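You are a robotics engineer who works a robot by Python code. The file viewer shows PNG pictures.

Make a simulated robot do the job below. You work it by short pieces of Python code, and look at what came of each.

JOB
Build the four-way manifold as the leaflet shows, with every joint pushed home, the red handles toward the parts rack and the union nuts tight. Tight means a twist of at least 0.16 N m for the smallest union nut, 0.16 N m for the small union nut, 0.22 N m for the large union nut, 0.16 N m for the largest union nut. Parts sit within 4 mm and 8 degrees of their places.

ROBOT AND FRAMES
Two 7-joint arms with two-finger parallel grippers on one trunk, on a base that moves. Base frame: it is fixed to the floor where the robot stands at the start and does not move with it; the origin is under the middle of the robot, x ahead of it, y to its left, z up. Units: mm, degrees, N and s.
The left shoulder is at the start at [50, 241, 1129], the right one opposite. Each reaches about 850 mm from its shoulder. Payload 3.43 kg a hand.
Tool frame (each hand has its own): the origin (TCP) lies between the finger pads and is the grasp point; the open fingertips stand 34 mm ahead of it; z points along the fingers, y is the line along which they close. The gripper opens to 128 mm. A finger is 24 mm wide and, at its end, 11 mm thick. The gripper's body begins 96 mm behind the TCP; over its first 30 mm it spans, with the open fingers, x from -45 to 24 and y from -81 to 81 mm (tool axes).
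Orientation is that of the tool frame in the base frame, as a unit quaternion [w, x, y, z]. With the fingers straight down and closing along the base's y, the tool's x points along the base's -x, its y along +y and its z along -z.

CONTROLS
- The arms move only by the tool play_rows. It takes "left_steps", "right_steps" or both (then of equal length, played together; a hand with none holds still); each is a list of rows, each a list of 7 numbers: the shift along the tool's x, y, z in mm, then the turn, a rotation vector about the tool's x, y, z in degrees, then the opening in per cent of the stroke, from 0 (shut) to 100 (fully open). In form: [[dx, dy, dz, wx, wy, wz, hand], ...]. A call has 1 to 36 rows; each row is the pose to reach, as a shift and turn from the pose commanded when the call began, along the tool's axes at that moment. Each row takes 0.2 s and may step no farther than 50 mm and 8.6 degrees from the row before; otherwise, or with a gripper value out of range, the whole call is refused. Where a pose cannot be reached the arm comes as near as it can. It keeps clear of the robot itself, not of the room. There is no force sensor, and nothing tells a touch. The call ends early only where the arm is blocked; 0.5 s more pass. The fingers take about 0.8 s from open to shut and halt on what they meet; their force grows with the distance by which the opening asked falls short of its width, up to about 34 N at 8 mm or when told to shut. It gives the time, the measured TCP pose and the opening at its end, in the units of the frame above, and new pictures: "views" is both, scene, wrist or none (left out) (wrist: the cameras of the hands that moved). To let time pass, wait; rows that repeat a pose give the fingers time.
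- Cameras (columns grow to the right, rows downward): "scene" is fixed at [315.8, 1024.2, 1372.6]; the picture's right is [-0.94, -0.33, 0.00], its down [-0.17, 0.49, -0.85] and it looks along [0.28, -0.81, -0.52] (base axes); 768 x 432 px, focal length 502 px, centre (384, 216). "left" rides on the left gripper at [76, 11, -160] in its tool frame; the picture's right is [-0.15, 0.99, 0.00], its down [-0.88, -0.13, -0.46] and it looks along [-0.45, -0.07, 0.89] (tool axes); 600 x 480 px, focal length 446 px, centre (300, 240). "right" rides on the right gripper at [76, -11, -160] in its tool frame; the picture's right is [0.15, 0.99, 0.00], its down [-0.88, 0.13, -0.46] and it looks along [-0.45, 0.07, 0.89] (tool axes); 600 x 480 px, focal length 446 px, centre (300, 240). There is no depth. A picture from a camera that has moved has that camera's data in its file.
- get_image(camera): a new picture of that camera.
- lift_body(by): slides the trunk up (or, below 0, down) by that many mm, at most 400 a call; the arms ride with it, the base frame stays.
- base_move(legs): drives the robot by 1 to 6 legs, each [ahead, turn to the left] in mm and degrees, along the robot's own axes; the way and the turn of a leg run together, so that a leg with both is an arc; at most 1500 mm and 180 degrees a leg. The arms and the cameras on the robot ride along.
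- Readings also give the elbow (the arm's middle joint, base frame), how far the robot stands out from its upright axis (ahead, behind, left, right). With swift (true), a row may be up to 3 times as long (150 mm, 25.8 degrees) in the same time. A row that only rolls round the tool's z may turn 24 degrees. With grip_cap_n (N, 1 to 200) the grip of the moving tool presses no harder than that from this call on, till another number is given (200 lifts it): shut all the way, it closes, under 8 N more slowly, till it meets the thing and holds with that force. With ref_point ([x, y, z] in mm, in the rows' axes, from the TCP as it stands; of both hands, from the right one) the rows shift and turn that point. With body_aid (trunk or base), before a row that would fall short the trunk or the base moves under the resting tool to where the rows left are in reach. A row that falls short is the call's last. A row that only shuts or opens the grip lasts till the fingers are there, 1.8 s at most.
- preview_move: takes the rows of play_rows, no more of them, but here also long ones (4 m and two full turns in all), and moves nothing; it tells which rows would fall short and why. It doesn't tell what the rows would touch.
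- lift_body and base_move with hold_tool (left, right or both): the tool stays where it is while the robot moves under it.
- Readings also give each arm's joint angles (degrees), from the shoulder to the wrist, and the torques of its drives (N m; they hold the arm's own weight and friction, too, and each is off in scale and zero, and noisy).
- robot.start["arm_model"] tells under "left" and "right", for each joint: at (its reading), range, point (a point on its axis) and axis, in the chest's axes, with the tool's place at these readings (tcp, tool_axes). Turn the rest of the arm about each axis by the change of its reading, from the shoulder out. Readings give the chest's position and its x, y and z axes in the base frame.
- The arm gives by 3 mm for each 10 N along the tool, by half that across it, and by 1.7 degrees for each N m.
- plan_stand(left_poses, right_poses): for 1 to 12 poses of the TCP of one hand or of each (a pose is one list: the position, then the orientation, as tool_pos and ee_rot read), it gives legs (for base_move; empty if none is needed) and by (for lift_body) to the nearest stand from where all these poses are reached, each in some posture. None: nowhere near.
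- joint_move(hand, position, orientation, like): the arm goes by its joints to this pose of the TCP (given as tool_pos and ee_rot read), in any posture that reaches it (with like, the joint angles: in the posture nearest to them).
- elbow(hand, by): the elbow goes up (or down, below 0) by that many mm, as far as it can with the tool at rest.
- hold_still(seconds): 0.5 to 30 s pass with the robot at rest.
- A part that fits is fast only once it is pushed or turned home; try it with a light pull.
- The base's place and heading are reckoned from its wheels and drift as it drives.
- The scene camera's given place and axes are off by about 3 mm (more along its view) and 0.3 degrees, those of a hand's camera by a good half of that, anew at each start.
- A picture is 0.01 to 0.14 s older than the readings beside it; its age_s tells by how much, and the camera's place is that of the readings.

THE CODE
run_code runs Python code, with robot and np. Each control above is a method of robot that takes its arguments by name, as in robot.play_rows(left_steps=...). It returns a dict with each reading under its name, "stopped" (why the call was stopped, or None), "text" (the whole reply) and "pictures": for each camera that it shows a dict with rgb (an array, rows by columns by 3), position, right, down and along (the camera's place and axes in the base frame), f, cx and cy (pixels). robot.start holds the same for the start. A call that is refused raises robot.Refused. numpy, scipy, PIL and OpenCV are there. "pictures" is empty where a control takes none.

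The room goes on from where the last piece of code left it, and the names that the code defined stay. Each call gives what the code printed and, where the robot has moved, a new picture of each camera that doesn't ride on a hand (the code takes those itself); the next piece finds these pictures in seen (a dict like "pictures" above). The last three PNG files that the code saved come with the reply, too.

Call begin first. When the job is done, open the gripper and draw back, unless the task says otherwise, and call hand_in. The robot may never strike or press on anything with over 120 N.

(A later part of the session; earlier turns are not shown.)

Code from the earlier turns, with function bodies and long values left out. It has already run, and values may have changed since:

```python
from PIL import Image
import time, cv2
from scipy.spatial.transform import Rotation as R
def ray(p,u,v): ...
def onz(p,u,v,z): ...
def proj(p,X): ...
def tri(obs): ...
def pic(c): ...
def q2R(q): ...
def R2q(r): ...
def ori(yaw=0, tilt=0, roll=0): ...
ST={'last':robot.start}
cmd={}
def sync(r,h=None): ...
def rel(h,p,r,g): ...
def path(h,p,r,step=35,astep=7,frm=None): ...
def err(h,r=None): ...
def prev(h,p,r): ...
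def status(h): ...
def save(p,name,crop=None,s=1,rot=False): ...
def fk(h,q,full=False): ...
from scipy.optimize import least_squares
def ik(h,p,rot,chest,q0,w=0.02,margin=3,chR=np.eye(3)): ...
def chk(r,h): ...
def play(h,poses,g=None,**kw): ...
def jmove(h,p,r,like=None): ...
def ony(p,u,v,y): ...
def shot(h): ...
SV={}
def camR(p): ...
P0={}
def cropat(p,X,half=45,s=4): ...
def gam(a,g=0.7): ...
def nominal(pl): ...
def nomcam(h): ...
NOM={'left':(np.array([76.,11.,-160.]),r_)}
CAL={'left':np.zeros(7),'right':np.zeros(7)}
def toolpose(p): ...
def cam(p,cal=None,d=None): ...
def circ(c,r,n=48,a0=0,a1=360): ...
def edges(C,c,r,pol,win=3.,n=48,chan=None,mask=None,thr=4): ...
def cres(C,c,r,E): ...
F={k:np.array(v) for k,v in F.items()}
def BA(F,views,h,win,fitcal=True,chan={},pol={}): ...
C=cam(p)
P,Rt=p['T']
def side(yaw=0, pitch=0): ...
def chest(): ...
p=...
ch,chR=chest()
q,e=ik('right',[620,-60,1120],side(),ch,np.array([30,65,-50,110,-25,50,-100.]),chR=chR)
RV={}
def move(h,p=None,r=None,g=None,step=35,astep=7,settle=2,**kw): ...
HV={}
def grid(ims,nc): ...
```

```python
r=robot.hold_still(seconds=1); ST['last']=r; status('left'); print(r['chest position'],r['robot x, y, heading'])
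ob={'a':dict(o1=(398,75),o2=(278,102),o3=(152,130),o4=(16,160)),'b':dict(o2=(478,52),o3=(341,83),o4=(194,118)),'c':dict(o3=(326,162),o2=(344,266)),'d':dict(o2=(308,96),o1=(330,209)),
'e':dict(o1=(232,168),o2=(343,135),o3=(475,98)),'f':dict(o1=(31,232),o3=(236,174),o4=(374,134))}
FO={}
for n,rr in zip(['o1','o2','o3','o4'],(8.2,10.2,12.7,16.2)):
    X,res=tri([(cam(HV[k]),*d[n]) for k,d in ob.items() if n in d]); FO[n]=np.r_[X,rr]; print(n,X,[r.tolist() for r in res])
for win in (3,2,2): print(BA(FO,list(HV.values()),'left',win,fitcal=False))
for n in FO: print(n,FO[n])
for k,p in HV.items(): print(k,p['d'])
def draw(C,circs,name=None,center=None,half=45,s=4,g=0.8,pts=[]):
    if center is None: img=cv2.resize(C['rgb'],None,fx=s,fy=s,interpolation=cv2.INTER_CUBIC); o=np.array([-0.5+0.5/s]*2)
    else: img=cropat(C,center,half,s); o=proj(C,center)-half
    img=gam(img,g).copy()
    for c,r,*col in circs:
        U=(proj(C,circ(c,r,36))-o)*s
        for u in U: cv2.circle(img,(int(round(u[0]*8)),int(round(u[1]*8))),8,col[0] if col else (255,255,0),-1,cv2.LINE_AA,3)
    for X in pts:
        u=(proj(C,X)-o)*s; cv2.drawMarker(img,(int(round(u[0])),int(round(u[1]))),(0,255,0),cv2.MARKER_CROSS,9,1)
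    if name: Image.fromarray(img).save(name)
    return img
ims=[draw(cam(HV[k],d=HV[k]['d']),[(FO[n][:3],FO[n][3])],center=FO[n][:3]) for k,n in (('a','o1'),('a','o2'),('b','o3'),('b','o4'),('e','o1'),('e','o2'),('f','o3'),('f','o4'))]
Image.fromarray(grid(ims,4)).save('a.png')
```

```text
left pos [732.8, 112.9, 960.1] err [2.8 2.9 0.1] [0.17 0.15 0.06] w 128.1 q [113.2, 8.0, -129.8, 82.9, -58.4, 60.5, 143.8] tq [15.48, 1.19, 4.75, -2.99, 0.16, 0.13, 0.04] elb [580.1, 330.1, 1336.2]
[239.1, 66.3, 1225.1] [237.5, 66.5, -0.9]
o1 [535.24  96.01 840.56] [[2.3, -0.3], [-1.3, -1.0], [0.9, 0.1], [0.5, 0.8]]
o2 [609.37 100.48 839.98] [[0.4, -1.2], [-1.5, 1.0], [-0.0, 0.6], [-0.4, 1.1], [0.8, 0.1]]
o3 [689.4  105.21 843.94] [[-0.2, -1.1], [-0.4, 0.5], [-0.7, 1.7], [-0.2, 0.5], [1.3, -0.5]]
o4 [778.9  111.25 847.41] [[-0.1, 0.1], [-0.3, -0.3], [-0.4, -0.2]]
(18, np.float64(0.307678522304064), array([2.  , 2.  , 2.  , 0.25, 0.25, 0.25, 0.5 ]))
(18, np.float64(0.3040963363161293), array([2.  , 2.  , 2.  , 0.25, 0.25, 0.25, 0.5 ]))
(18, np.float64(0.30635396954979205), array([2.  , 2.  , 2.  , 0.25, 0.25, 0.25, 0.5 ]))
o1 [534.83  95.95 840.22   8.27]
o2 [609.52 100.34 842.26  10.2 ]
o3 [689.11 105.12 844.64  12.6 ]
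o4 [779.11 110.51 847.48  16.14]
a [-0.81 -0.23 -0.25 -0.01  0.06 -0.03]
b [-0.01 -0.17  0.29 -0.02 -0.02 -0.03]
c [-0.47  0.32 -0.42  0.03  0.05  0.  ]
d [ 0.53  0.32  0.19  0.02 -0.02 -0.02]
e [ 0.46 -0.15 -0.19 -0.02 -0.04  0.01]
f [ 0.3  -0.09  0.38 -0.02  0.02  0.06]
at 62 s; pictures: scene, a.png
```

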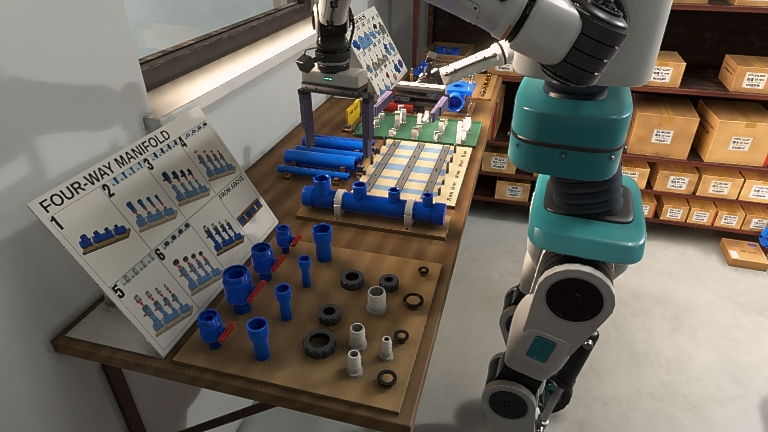

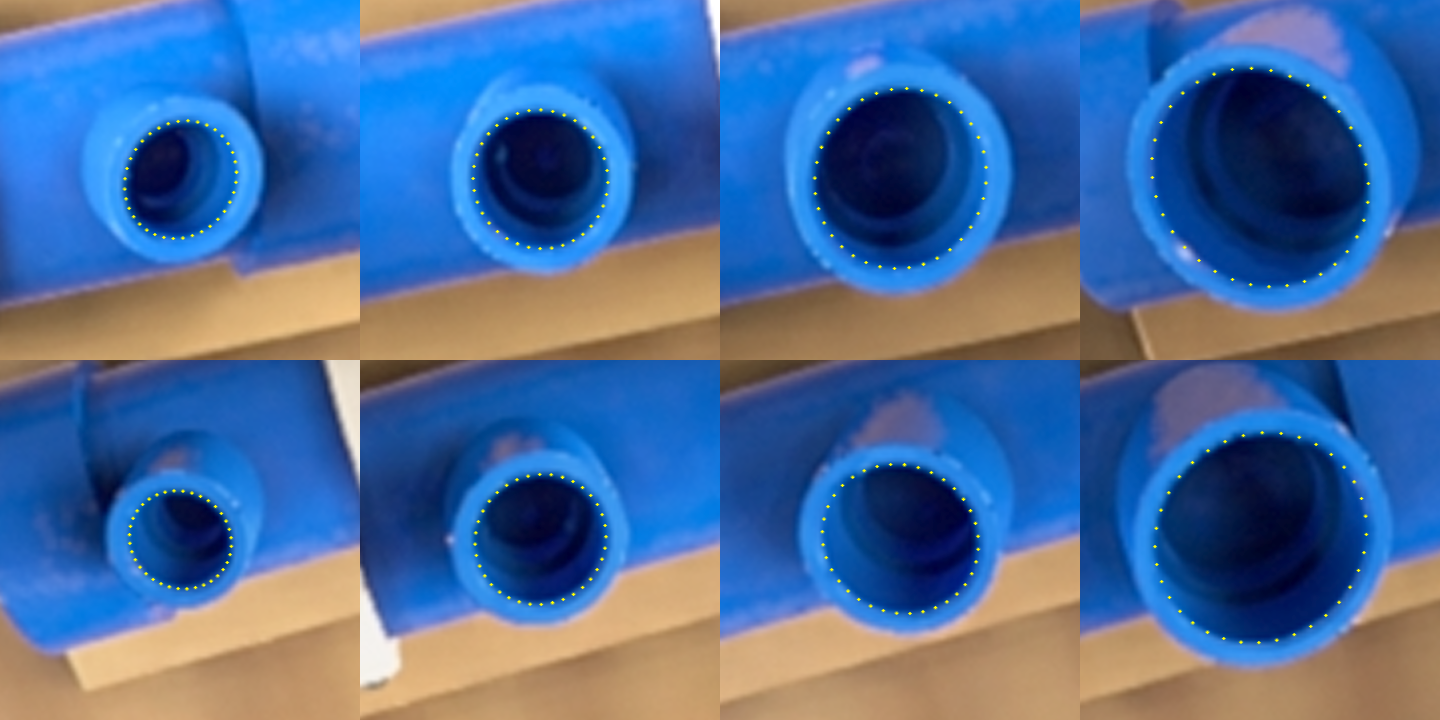

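```python
move('left',[720,300,960],ori(250)); status('left')
move('left',[740,320,930],ori(265)); SV['h']=shot('left'); status('left')
move('left',[730,500,930],ori(265)); SV['i']=shot('left'); status('left')
move('left',[740,510,930],ori(180)); SV['j']=shot('left'); status('left')
move('left',[750,340,930],ori(180)); SV['k']=shot('left'); status('left')
move('left',[745,330,930],ori(90)); SV['l']=shot('left'); status('left')
move('left',[730,520,930],ori(90)); SV['m']=shot('left'); status('left')
Image.fromarray(grid([SV[k]['rgb'][:370] for k in 'hijklm'],2)).save('a.png')
```

```text
left pos [718.2, 302.4, 960.1] err [-1.8  2.4  0.1] [ 0.2  -0.28  0.21] w 128.1 q [111.4, 43.0, -124.9, 99.2, -77.2, 68.6, 120.2] tq [13.17, -2.24, 5.45, -1.96, 0.1, 0.2, 0.14] elb [522.7, 501.6, 1300.7]
left pos [740.2, 321.3, 929.7] err [ 0.2  1.3 -0.3] [0.33 0.15 0.38] w 128.1 q [107.2, 41.9, -126.1, 92.2, -77.1, 65.9, 129.7] tq [13.89, -1.7, 5.45, -1.63, 0.09, -0.01, -0.01] elb [531.0, 498.1, 1285.0]
left pos [731.3, 498.4, 930.2] err [ 1.3 -1.6  0.2] [0.08 0.08 0.22] w 128.1 q [105.8, 61.8, -124.1, 83.2, -79.8, 71.1, 103.5] tq [12.67, -3.2, 5.72, -1.0, 0.05, 0.13, 0.1] elb [453.1, 570.9, 1260.6]
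left pos [740.2, 508.7, 931.3] err [ 0.2 -1.3  1.3] [ 0.    0.11 -0.23] w 128.1 q [102.9, 61.4, -120.1, 79.4, -80.3, 73.1, 15.7] tq [12.6, -1.83, 5.79, -1.18, 0.14, 0.04, 0.1] elb [458.2, 569.0, 1252.5]
left pos [752.4, 336.7, 930.5] err [ 2.4 -3.3  0.5] [0.11 0.11 0.23] w 128.1 q [101.9, 44.7, -118.1, 88.6, -80.6, 71.0, 41.3] tq [13.89, -1.57, 6.26, -1.28, 0.17, 0.0, 0.05] elb [524.0, 508.6, 1261.4]
left pos [745.5, 329.5, 929.2] err [ 0.5 -0.5 -0.8] [-0.   -0.16  0.  ] w 128.1 q [99.9, 45.6, -114.9, 90.7, -83.0, 72.2, -46.6] tq [13.78, -0.75, 6.03, -1.27, 0.19, 0.1, 0.15] elb [522.0, 511.3, 1254.2]
left pos [732.6, 520.3, 929.5] err [ 2.6  0.3 -0.5] [ 0.08 -0.08  0.16] w 128.1 q [98.6, 64.0, -114.4, 79.8, -83.1, 74.2, -74.9] tq [12.67, -2.27, 5.86, -0.74, 0.07, 0.11, 0.1] elb [446.3, 573.6, 1241.8]
at 77 s; pictures: scene, a.png
```

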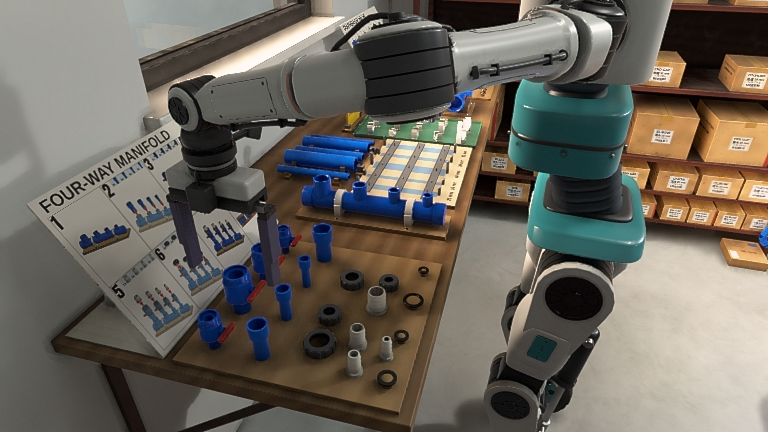

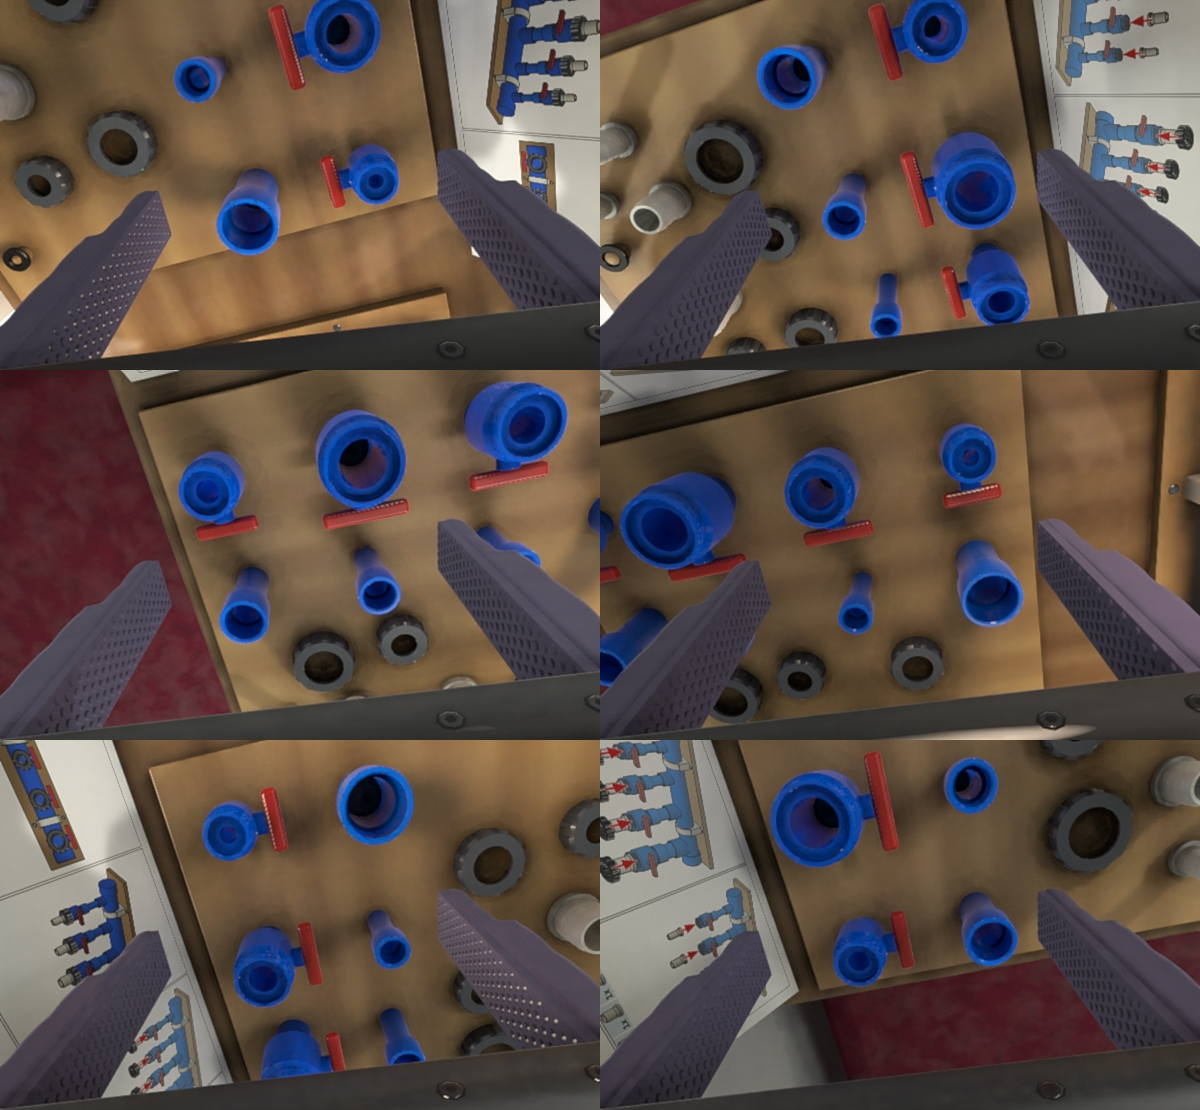

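```python
ob={'h':dict(r4=(248,226),v1=(375,181),v3=(345,36)),'i':dict(v4=(377,194),v3=(402,300),v2=(336,29)),'j':dict(v2=(208,121),v4=(361,94),v3=(530,54)),'k':dict(v1=(368,87),v3=(219,125),v4=(62,159),r4=(391,226)),
'l':dict(v1=(227,93),v3=(263,239),r4=(376,66)),'m':dict(v4=(216,81),v2=(258,223))}
for n in ['r4','v1','v2','v3','v4']:
    X,res=tri([(cam(SV[k]),*d[n]) for k,d in ob.items() if n in d]); P0[n]=X; print(n,X,[r.tolist() for r in res])
ims=[draw(cam(SV[k]),[(P0[n],r) for r in (10,15,20)],center=P0[n],half=60,s=3) for k,n in (('l','v1'),('j','v2'),('k','v3'),('j','v4'),('h','v1'),('i','v2'),('h','v3'),('i','v4'))]
Image.fromarray(grid(ims,4)).save('a.png')
```

```text
r4 [698.13 285.45 833.6 ] [[-0.5, -0.7], [-0.1, 1.4], [-2.1, -1.0]]
v1 [782.77 290.77 816.52] [[-0.5, -0.9], [1.5, 0.1], [-0.6, 0.6]]
v2 [765.82 560.2  827.7 ] [[0.2, 1.1], [-3.4, 1.5], [-1.1, -2.4]]
v3 [777.12 379.95 832.15] [[-2.4, -0.9], [-0.3, 3.3], [-3.8, -1.1], [-0.4, -0.5], [-1.4, -1.0]]
v4 [771.22 470.44 842.89] [[-0.9, -1.5], [-0.3, -0.3], [1.3, 2.6], [-3.6, -0.9]]
at 77 s; pictures: a.png
```

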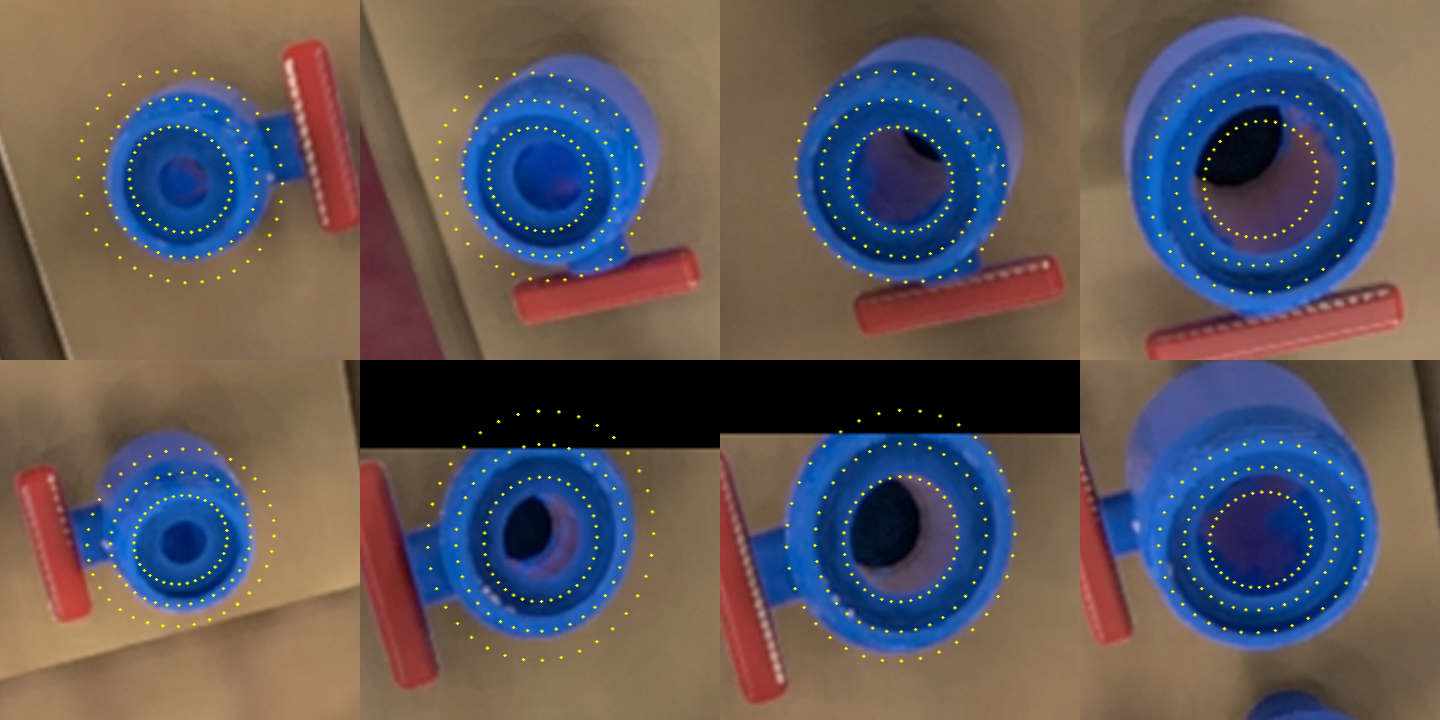

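```python
F['r4']=np.array([698,285,836.5,16.1])
for n,rr,z in (('v1',11,819),('v2',13,829),('v3',16,836),('v4',19.5,846)): F[n]=np.array([P0[n][0],P0[n][1],z,rr])
t0=time.time()
for win in (4,3,2,2): print(BA(F,list(SV.values()),'left',win),CAL['left'],time.time()-t0)
for n in F: print(n,F[n])
ims=[draw(cam(SV[k],d=SV[k]['d']),[(F[n][:3],F[n][3])],center=F[n][:3],half=60,s=3) for k,n in (('l','v1'),('j','v2'),('k','v3'),('j','v4'),('h','v1'),('m','v2'),('l','v3'),('i','v4'),('h','r4'),('l','r4'),('m','r3'),('h','r1'))]
Image.fromarray(grid(ims,4)).save('a.png')
```

```text
(85, np.float64(0.29113472099682075), array([0.24, 0.21, 2.  , 0.03, 0.04, 0.07, 0.46])) [ 0.05 -0.04  0.19  0.01  0.01 -0.24 -0.07] 5.707406520843506
(85, np.float64(0.2781559068652912), array([0.24, 0.21, 2.  , 0.03, 0.04, 0.07, 0.46])) [ 0.05 -0.05  0.18  0.01  0.02 -0.24  0.  ] 10.428807497024536
(85, np.float64(0.259122608103146), array([0.24, 0.21, 2.  , 0.03, 0.04, 0.07, 0.46])) [ 0.06 -0.04  0.18  0.01  0.01 -0.24 -0.01] 14.67948293685913
(85, np.float64(0.2579350409517894), array([0.24, 0.21, 2.  , 0.03, 0.04, 0.07, 0.46])) [ 0.07 -0.04  0.18  0.01  0.01 -0.24 -0.01] 18.747482299804688
n1 [545.39 328.07 781.23   8.4 ]
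n2 [614.89 442.53 780.94  10.4 ]
n3 [613.7  341.81 780.96  12.99]
n4 [601.97 509.47 780.95  16.46]
r1 [692.22 375.58 827.32   8.19]
r2 [686.4  465.44 829.41  10.22]
r3 [680.81 555.28 831.85  12.64]
r4 [698.02 285.86 835.73  16.14]
v1 [782.87 291.15 822.67  11.03]
v2 [765.74 560.69 828.47  12.97]
v3 [777.07 380.97 836.03  15.47]
v4 [771.4  470.89 846.54  18.98]
at 77 s; pictures: a.png
```

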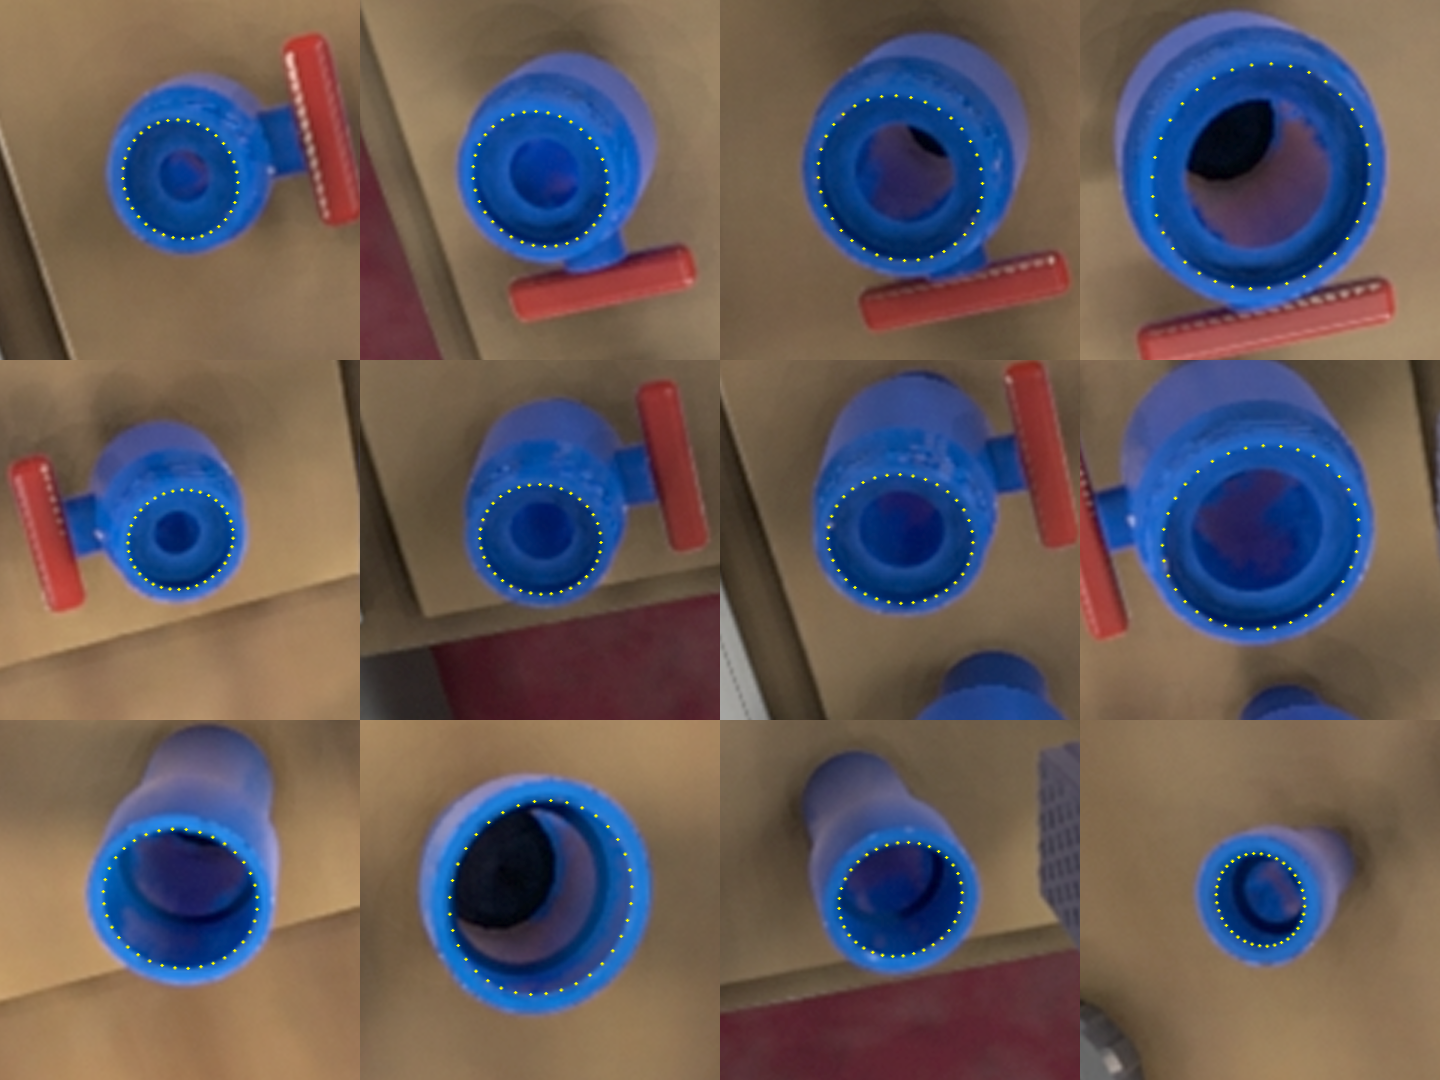

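```python
for win in (2,2): print(BA(FO,list(HV.values()),'left',win,fitcal=False))
for n in FO: print(n,FO[n])
def fmask(p):
    C=cam(p); P,Rt=p['T']; m=np.ones((480,600),np.uint8); w=p['w']/2
    for s in(-1,1):
        pts=[[x,s*y,z] for x in(-13,13) for y,z in((w-.7,35),(w+12,35),(w+20,0),(w-.7,-96),(w+24,-96))]
        U=proj(C,P+Rt.apply(pts)).astype(np.float32); cv2.fillConvexPoly(m,cv2.convexHull(U).astype(np.int32),0)
    cv2.fillPoly(m,[np.array([(0,363),(600,297),(600,480),(0,480)] if p['h']=='left' else [(0,308),(600,383),(600,480),(0,480)])],0)
    return m
BLUE=(0,.6,.6)
def locate(p,c,r,pol=1,chan=BLUE,freez=False,wins=(5,3,2),mask=None,thr=4,freer=False):
    C=cam(p); c=np.array(c,float)[:3].copy(); m=fmask(p) if mask is None else mask
    for win in wins:
        E=edges(C,c,r,pol,win,n=72,chan=chan,mask=m,thr=thr)
        if len(E)<8: print('few edges',len(E)); return c,0,9
        f=lambda x: cres(C,np.r_[x[:2],x[2] if freez else c[2]],x[2] if freer else r,E)
        s=least_squares(f,c if freez else (np.r_[c[:2],r] if freer else c[:2]),loss='cauchy',f_scale=0.4)
        c[:2]=s.x[:2]
        if freez: c[2]=s.x[2]
        if freer: r=s.x[2]
    if freer: c=np.r_[c,r]
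    return c,len(E),round(float(np.median(np.abs(s.fun))),2)
def intool(p,X): P,Rt=p['T']; return Rt.inv().apply(np.array(X)[:3]-P)
def pct(w): return float(np.clip(w/128*100,0,100))
Y180=ori(183.4)
c=F['r2']
move('left',[c[0],c[1],c[2]+90],Y180,g=pct(56))
move('left',[c[0],c[1],c[2]+45],Y180,step=20); status('left')
p=shot('left'); X,n,e=locate(p,c,c[3]); print(X,n,e,intool(p,X),p['T'][0])
draw(cam(p),[(X,c[3])],'a.png',s=2)
```

```text
(18, np.float64(0.29622865176126023), array([2.  , 2.  , 2.  , 0.25, 0.25, 0.25, 0.5 ]))
(18, np.float64(0.3127803237160098), array([2.  , 2.  , 2.  , 0.25, 0.25, 0.25, 0.5 ]))
o1 [534.75  95.72 839.41   8.29]
o2 [609.57 100.31 841.54  10.21]
o3 [689.26 105.3  843.99  12.62]
o4 [779.41 110.94 846.78  16.17]
left pos [685.5, 468.3, 874.4] err [-0.9   2.86 -0.01] [ 0.12 -0.11  0.04] w 56.4 q [98.2, 66.1, -122.3, 95.3, -89.0, 64.9, 32.2] tq [11.06, -1.2, 5.94, -0.23, 0.06, 0.02, 0.11] elb [433.3, 581.5, 1237.9]
[685.75 465.85 829.41] 66 0.12 [-0.14  2.38 44.44] [685.62 468.15 873.85]
at 81 s; pictures: scene, a.png
```

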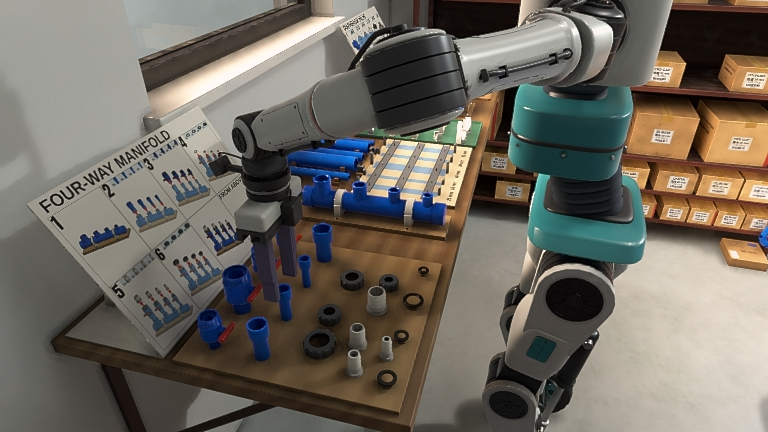

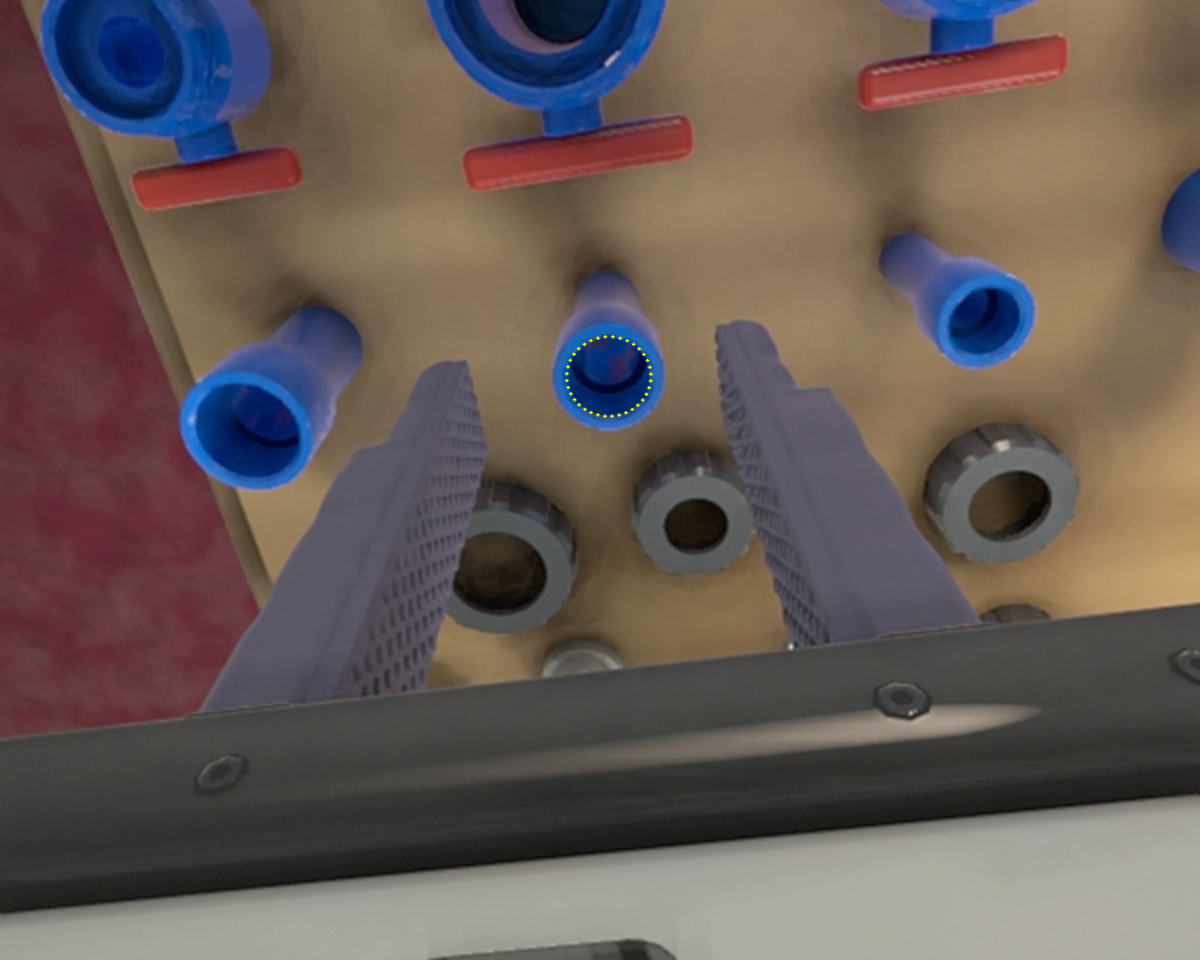

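```python
def truepos(c,chan=BLUE,pol=1):
    p=shot('left'); X,n,e=locate(p,c,c[3],pol=pol,chan=chan); P=p['T'][0].copy(); P[:2]+=c[:2]-X[:2]; return P
base=cmd['left'][0].copy()
for d in ([0,-1,0],[0,-2,0],[0,-3,0],[0,-4,0],[0,-2,0],[0,0,0],[1,0,0],[2,0,0],[0,0,0],[0,0,10],[0,0,30],[0,0,20],[0,0,10],[0,0,0]):
    t=ST['last']['clock']; move('left',base+d); print(d,truepos(c)-cmd['left'][0],err('left')[0],ST['last']['chest position'],round(ST['last']['clock']-t,1))
```

```text
[0, -1, 0] [ 0.32  2.06 -0.26] [-1.1   2.46 -0.01] [237.5, 67.3, 1225.8] 0.6
[0, -2, 0] [-0.27  0.89 -1.06] [-1.9   0.76 -0.61] [237.4, 67.3, 1225.8] 0.7
[0, -3, 0] [ 0.29  0.86 -0.31] [ 0.9   1.26 -0.51] [237.4, 67.3, 1225.8] 0.7
[0, -4, 0] [-0.24  0.45 -0.11] [-0.    0.16 -0.51] [237.5, 67.3, 1225.8] 0.7
[0, -2, 0] [ 0.04  0.61 -0.36] [-0.    0.46  0.19] [237.4, 67.3, 1225.8] 0.7
[0, 0, 0] [0.99 1.16 0.49] [0.4  1.26 0.79] [237.5, 67.2, 1225.8] 0.7
[1, 0, 0] [0.18 0.28 0.15] [1.6  0.96 0.29] [237.4, 67.3, 1225.8] 0.7
[2, 0, 0] [ 1.12 -0.3   0.35] [ 1.    0.76 -0.21] [237.5, 67.2, 1225.8] 0.7
[0, 0, 0] [ 0.53  0.13 -0.44] [ 0.7   0.26 -0.51] [237.5, 67.3, 1225.8] 0.7
[0, 0, 10] [-0.22 -0.1   0.6 ] [ 0.5  -0.24  1.29] [237.6, 67.3, 1225.8] 0.7
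[0, 0, 30] [-0.09  0.99  0.63] [-0.4   2.46  0.79] [237.6, 67.3, 1225.8] 0.7
[0, 0, 20] [-0.8   0.46  0.14] [-0.5   0.96  0.79] [237.4, 67.2, 1225.8] 0.7
[0, 0, 10] [0.47 0.95 1.  ] [0.2  1.86 1.29] [237.3, 67.2, 1225.8] 0.7
[0, 0, 0] [-0.18  0.59  1.52] [-0.9   2.76  2.29] [237.4, 67.2, 1225.8] 0.7
at 91 s; pictures: scene
```

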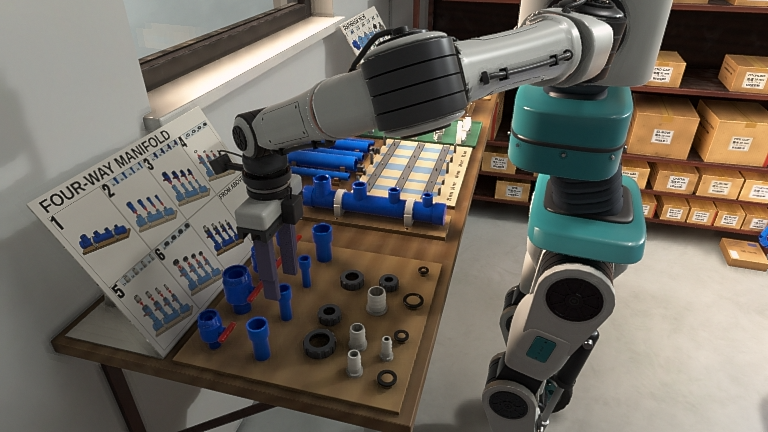

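```python
def localize(p,feats,wins=(4,2),mask=None):
    m=fmask(p) if mask is None else mask; d=np.zeros(6)
    for win in wins:
        C=cam(p,d=d); ob=[]
        for n,f in feats.items():
            u=proj(C,f[:3])
            if not(-20<u[0]<620 and -20<u[1]<380): continue
            E=edges(C,f[:3],f[3],1,win,mask=m,chan=BLUE if n[0] in 'rvoRV' else None)
            if len(E)>16: ob.append((f,E))
        def fn(d):
            C=cam(p,d=d); r=np.concatenate([cres(C,f[:3],f[3],E)/0.5 for f,E in ob]+[np.zeros(1)])
            return np.r_[np.sign(r)*np.sqrt(2*np.log1p(r*r/2)),d/[.5,.5,.5,.08,.08,.08]]
        d=least_squares(fn,d).x
    p['d']=d
    return p['T'][0]+d[:3], R.from_rotvec(d[3:],degrees=True)*p['T'][1], len(ob)
def show():
    p=shot('left'); P,Rr,n=localize(p,F); print(P-cmd['left'][0],(Rr*cmd['left'][1].inv()).as_rotvec(degrees=True),n,'read',err('left')[0],ST['last']['left_joint angles'])
show()
move('left',base+[0,-100,80]); move('left',base+[0,0,80]); move('left',base); show()
for k in range(4):
    move('left',settle=0); show()
move('left',settle=8); show()
move('left',base+[0,0,60]); show(); move('left',base,step=10); show()
move('left',base+[0,0,60]); show(); move('left',base,step=4); show()
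```

```text
[-0.44  0.54  0.9 ] [ 0.24 -0.31 -0.07] 8 read [-0.9   2.76  2.29] [97.4, 66.4, -120.8, 95.7, -89.5, 65.8, 32.6]
[ 1.01 -1.98  1.01] [ 0.22 -0.25 -0.08] 8 read [ 1.5  -0.34  0.79] [98.1, 65.6, -122.1, 95.4, -89.0, 65.1, 32.8]
[ 1.15 -1.94  1.29] [ 0.21 -0.32 -0.08] 8 read [ 1.6  -0.34  1.09] [98.2, 65.7, -122.0, 95.5, -89.1, 65.1, 32.9]
[ 1.13 -1.96  1.44] [ 0.2  -0.32 -0.09] 8 read [ 1.6  -0.34  1.19] [98.2, 65.7, -122.0, 95.5, -89.1, 65.1, 32.9]
[ 1.12 -1.96  1.51] [ 0.21 -0.33 -0.09] 8 read [ 1.6  -0.34  1.29] [98.2, 65.7, -122.0, 95.5, -89.1, 65.1, 32.9]
[ 1.1  -1.92  1.51] [ 0.21 -0.32 -0.08] 8 read [ 1.6  -0.34  1.29] [98.2, 65.7, -122.0, 95.5, -89.0, 65.1, 32.9]
[ 1.1  -1.96  1.49] [ 0.22 -0.32 -0.09] 8 read [ 1.6  -0.34  1.29] [98.2, 65.7, -122.0, 95.5, -89.1, 65.1, 32.9]
[1.92 0.04 2.64] [ 0.15 -0.36 -0.1 ] 8 read [1.6  1.26 1.99] [104.6, 68.7, -118.3, 98.4, -87.0, 74.6, 32.1]
[-0.36 -0.59  0.16] [ 0.22 -0.28 -0.09] 8 read [-0.9   1.16  0.59] [96.8, 65.9, -121.0, 95.4, -89.7, 64.9, 32.7]
[-3.13  0.25 -0.34] [ 0.17 -0.33 -0.08] 8 read [-3.3  -0.04  0.49] [103.1, 69.5, -117.4, 99.3, -88.0, 74.2, 32.5]
[-0.74 -0.48  0.47] [ 0.21 -0.31 -0.1 ] 8 read [-2.    0.36  1.29] [96.2, 66.1, -120.4, 95.4, -90.0, 65.0, 32.8]
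at 105 s; pictures: scene
```

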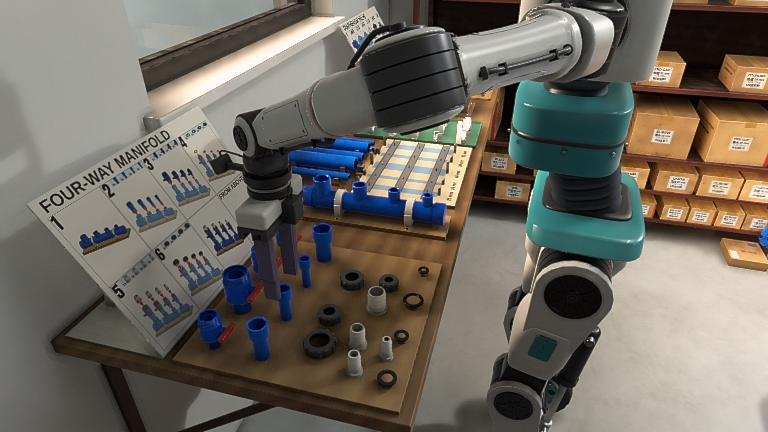

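```python
def show(tag=''):
    p=shot('left'); P,Rr,n=localize(p,F); print(tag,P-cmd['left'][0],(Rr*cmd['left'][1].inv()).as_rotvec(degrees=True))
for step in (1,2.5,5,10):
    for dz in (10,0,10,0):
        move('left',base+[0,0,dz],step=step); show(step)
for k in range(6):
    move('left',base+[0.3*(k%2),0,0]); show('tiny')
```

```text
1 [-1.26  0.24  0.22] [ 0.19 -0.33 -0.09]
1 [-0.45 -0.98 -0.36] [ 0.21 -0.32 -0.07]
1 [ 0.   -0.21 -0.47] [ 0.2  -0.32 -0.07]
1 [-0.13 -0.72 -0.59] [ 0.22 -0.31 -0.08]
2.5 [-1.02 -0.54  0.84] [ 0.21 -0.33 -0.08]
2.5 [-0.09 -0.47 -0.31] [ 0.2  -0.28 -0.09]
2.5 [-0.19 -0.22 -0.02] [ 0.21 -0.33 -0.07]
2.5 [-1.18 -0.8  -0.93] [ 0.22 -0.31 -0.09]
5 [-0.02 -1.21 -0.57] [ 0.2  -0.34 -0.06]
5 [ 0.84 -1.48 -1.49] [ 0.21 -0.27 -0.12]
5 [ 0.64 -0.19 -0.85] [ 0.19 -0.34 -0.07]
5 [ 0.2   0.65 -0.39] [ 0.22 -0.32 -0.1 ]
10 [-0.16  1.15 -0.28] [ 0.21 -0.35 -0.04]
10 [-0.03  0.69 -0.43] [ 0.21 -0.31 -0.12]
10 [-0.37  1.25 -0.39] [ 0.19 -0.36 -0.05]
10 [ 0.31  0.98 -0.82] [ 0.2  -0.28 -0.12]
tiny [ 0.56  1.25 -1.06] [ 0.2  -0.32 -0.08]
tiny [ 0.29  1.28 -1.  ] [ 0.2  -0.32 -0.08]
tiny [ 0.57  1.31 -1.01] [ 0.2  -0.33 -0.08]
tiny [0.62 0.33 0.08] [ 0.21 -0.32 -0.08]
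tiny [-0.02 -0.06  0.07] [ 0.2  -0.32 -0.08]
tiny [-0.3   0.02  0.07] [ 0.21 -0.32 -0.08]
at 131 s; pictures: scene
```

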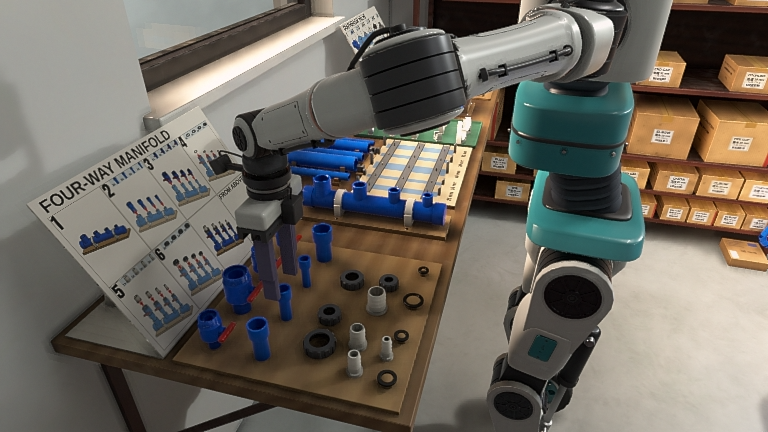

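```python
def setgrip(h,g,n=1,**kw):
    return play(h,[cmd[h]]*n,g,**kw)
c=F['r2']
move('left',[c[0],c[1],c[2]+24],step=8)
move('left',[c[0],c[1],c[2]+14],step=3)
p=shot('left'); X,n,e=locate(p,c,c[3]); print(X,n,e,intool(p,X))
setgrip('left',0); status('left')
p=shot('left'); X,n,e=locate(p,c,c[3]); print(X,n,e,intool(p,X))
a=draw(cam(p),[(X,c[3])],center=X,half=100,s=3)
move('left',[c[0],c[1],c[2]+34],step=5); status('left')
p=shot('left'); P,Rt=p['T']; X,n,e=locate(p,P+Rt.apply([0,0,14]),c[3],freez=True); print(X,n,e,intool(p,X))
b=draw(cam(p),[(X,c[3])],center=X,half=100,s=3)
Image.fromarray(np.hstack([a,b])).save('a.png')
```

```text
[686.47 465.91 829.41] 64 0.18 [-0.19 -0.45 13.62]
left pos [685.8, 465.8, 843.8] err [-0.6   0.36  0.39] [ 0.12 -0.23  0.15] w 26.3 q [91.1, 64.3, -120.0, 92.7, -91.2, 60.9, 33.1] tq [10.99, -0.75, 5.89, -0.61, 0.12, 0.11, 0.1] elb [447.4, 577.1, 1224.4]
[685.45 465.4  829.41] 45 0.17 [-0.25 -0.44 14.21]
left pos [686.8, 464.9, 864.0] err [ 0.4  -0.54  0.59] [ 0.12 -0.23  0.15] w 26.3 q [93.3, 65.5, -118.9, 94.3, -90.8, 63.9, 33.1] tq [11.07, -1.2, 5.87, -0.78, 0.2, 0.04, 0.05] elb [441.3, 578.8, 1233.9]
Traceback (most recent call last):
  File "code28", line 12, in <module>
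    p=shot('left'); P,Rt=p['T']; X,n,e=locate(p,P+Rt.apply([0,0,14]),c[3],freez=True); print(X,n,e,intool(p,X))
                         ~^^^^^
KeyError: 'T'
at 136 s; pictures: scene
```

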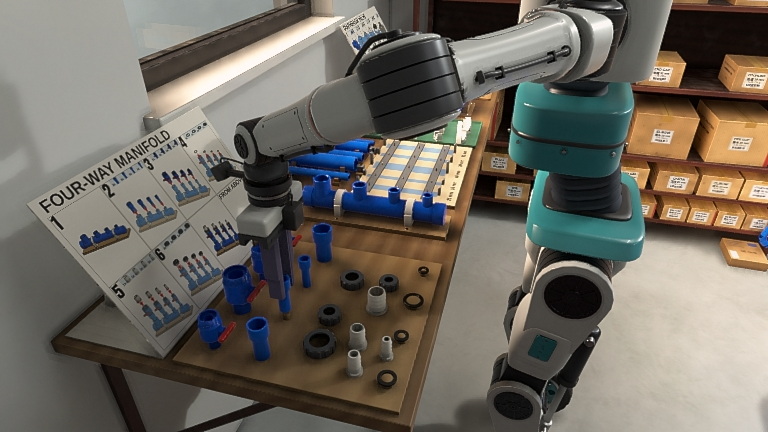

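```python
def shot(h):
    r=robot.get_image(camera=h); p=dict(r['pictures'][h]); 
    l=ST['last']; p['tp']=np.array(l[h+'_tool_pos']); p['tq']=list(l[h+'_ee_rot']); p['h']=h; p['w']=l[h+'_grip_width']; p['q']=l[h+'_joint angles']; p['cmd']=cmd[h]
    if h in NOM: p['T']=toolpose(p)
    return p
move('left',[c[0],c[1],c[2]+74],step=6); status('left')
p=shot('left'); P,Rt=p['T']; X,n,e=locate(p,P+Rt.apply([0,0,14]),c[3],freez=True); print(X,n,e,intool(p,X))
b=draw(cam(p),[(X,c[3])],center=X,half=100,s=3)
S=pic('scene'); 
Image.fromarray(np.hstack([a,b])).save('a.png'); save(S,'b.png',crop=(190,200,450,400),s=5)
```

```text
left pos [686.7, 466.9, 903.4] err [ 0.3   1.46 -0.01] [ 0.12 -0.23  0.15] w 26.3 q [99.2, 67.8, -118.8, 96.9, -89.1, 69.3, 32.6] tq [10.61, -2.09, 6.01, -0.62, 0.14, 0.06, 0.1] elb [428.6, 587.4, 1245.1]
[686.22 467.61 888.18] 43 0.13 [-0.34 -0.42 14.36]
at 138 s; pictures: scene, a.png, b.png
```

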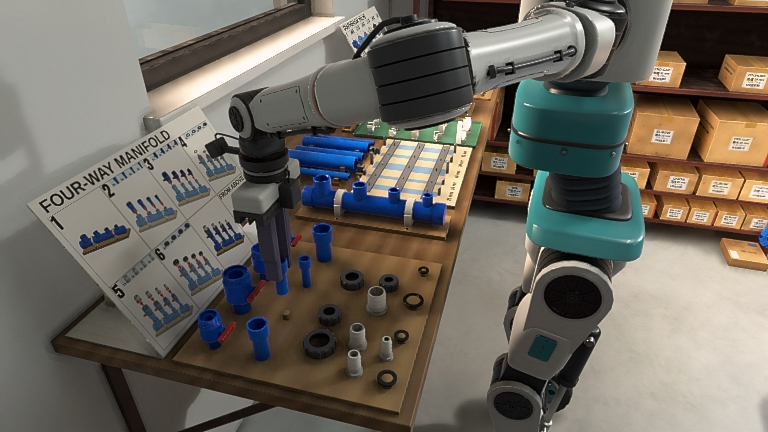

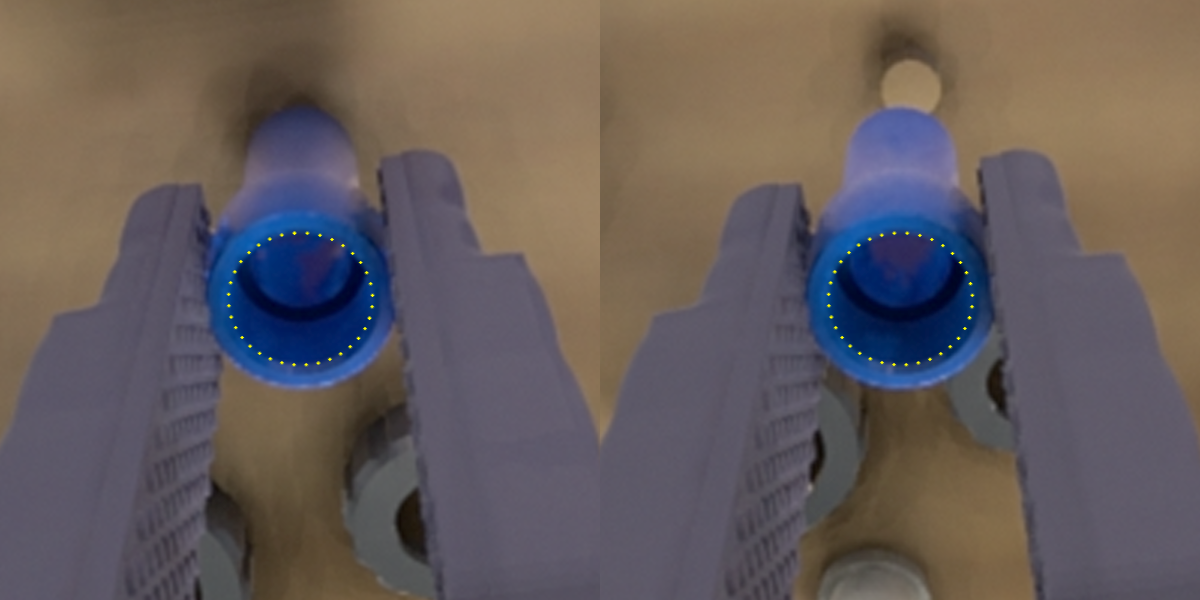

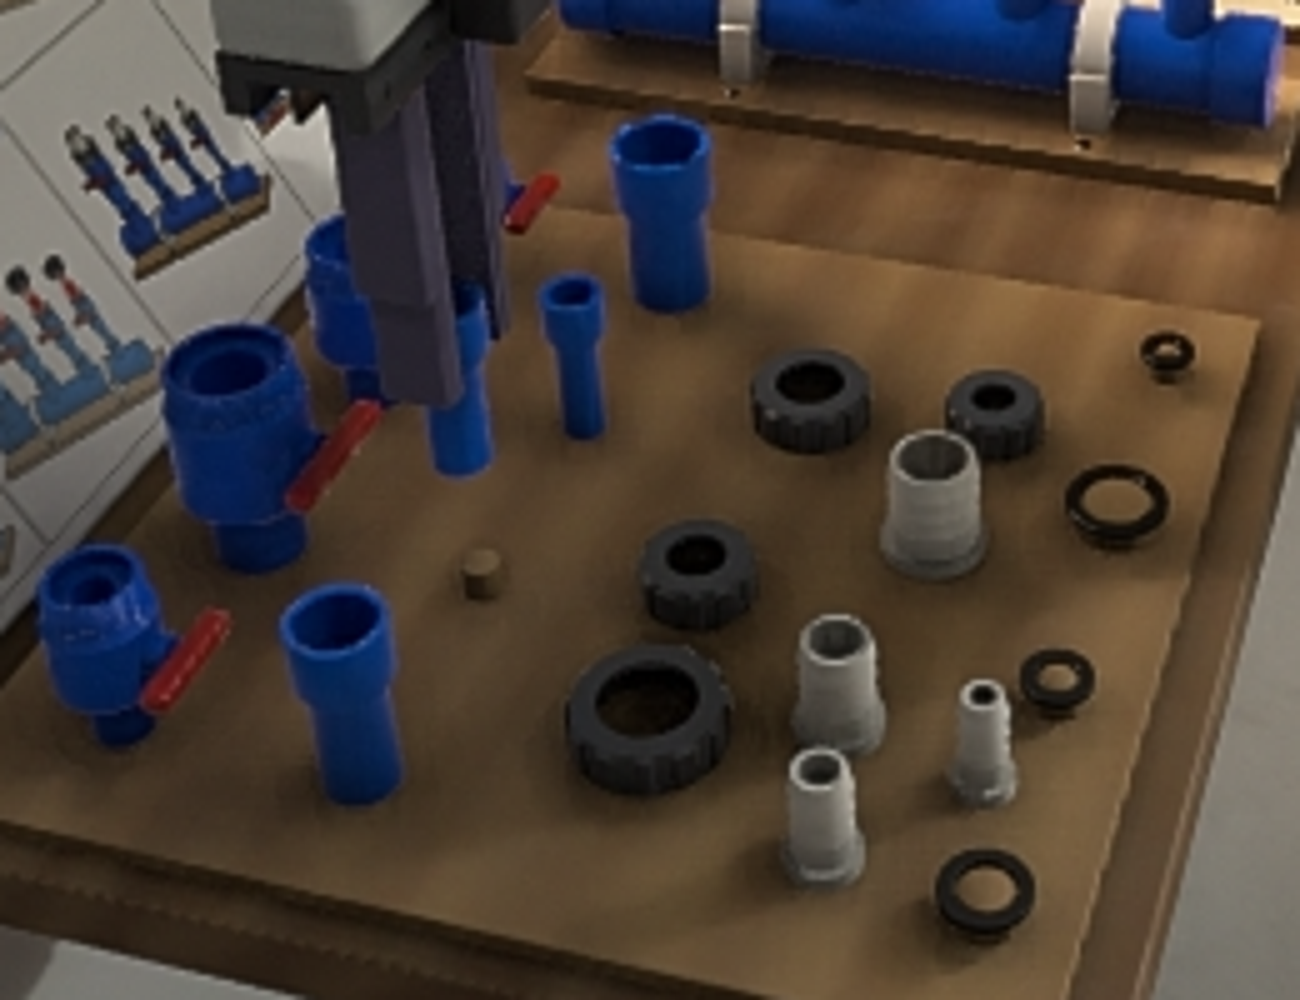

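```python
M=np.diag([1,-1,1.]); rl=NOM['left'][1].as_matrix(); rr_=M@rl@np.diag([-1,1,1.])
NOM['right']=(NOM['left'][0]*[1,-1,1],R.from_matrix(rr_))
p=RV['a']; Rt=q2R(p['tq']); print(Rt.inv().apply(p['position']-p['tp']),((Rt.inv()*R.from_matrix(camR(p)))*NOM['right'][1].inv()).as_rotvec(degrees=True))
o=FO['o2']
move('left',[c[0],c[1],980])
move('left',[o[0],o[1],980])
move('left',[o[0],o[1],940],step=8); status('left')
SIDE=side(3.4)
move('right',[o[0]+20,o[1]-140,925],SIDE); status('right')
pl=shot('left'); pr=shot('right')
save(pl,'a.png',s=2); save(pr,'b.png',s=2)
```

```text
[  76.51  -12.27 -158.91] [-0.23 -0.07  0.16]
left pos [610.4, 99.2, 940.0] err [ 0.83 -1.11  0.  ] [ 0.12 -0.23  0.15] w 26.3 q [99.6, 18.1, -110.5, 109.7, -87.3, 70.6, 94.0] tq [13.08, -0.08, 5.95, -0.54, 0.04, -0.01, 0.13] elb [591.3, 381.2, 1272.7]
right pos [629.9, -38.9, 926.2] err [0.33 0.79 1.2 ] [ 0.06 -0.06  0.1 ] w 127.9 q [29.7, 48.6, -59.1, 83.2, -24.7, 65.6, -114.1] tq [8.52, 4.63, 5.37, 3.45, 1.02, 0.51, -0.06] elb [396.4, -398.6, 1045.5]
at 145 s; pictures: scene, a.png, b.png
```

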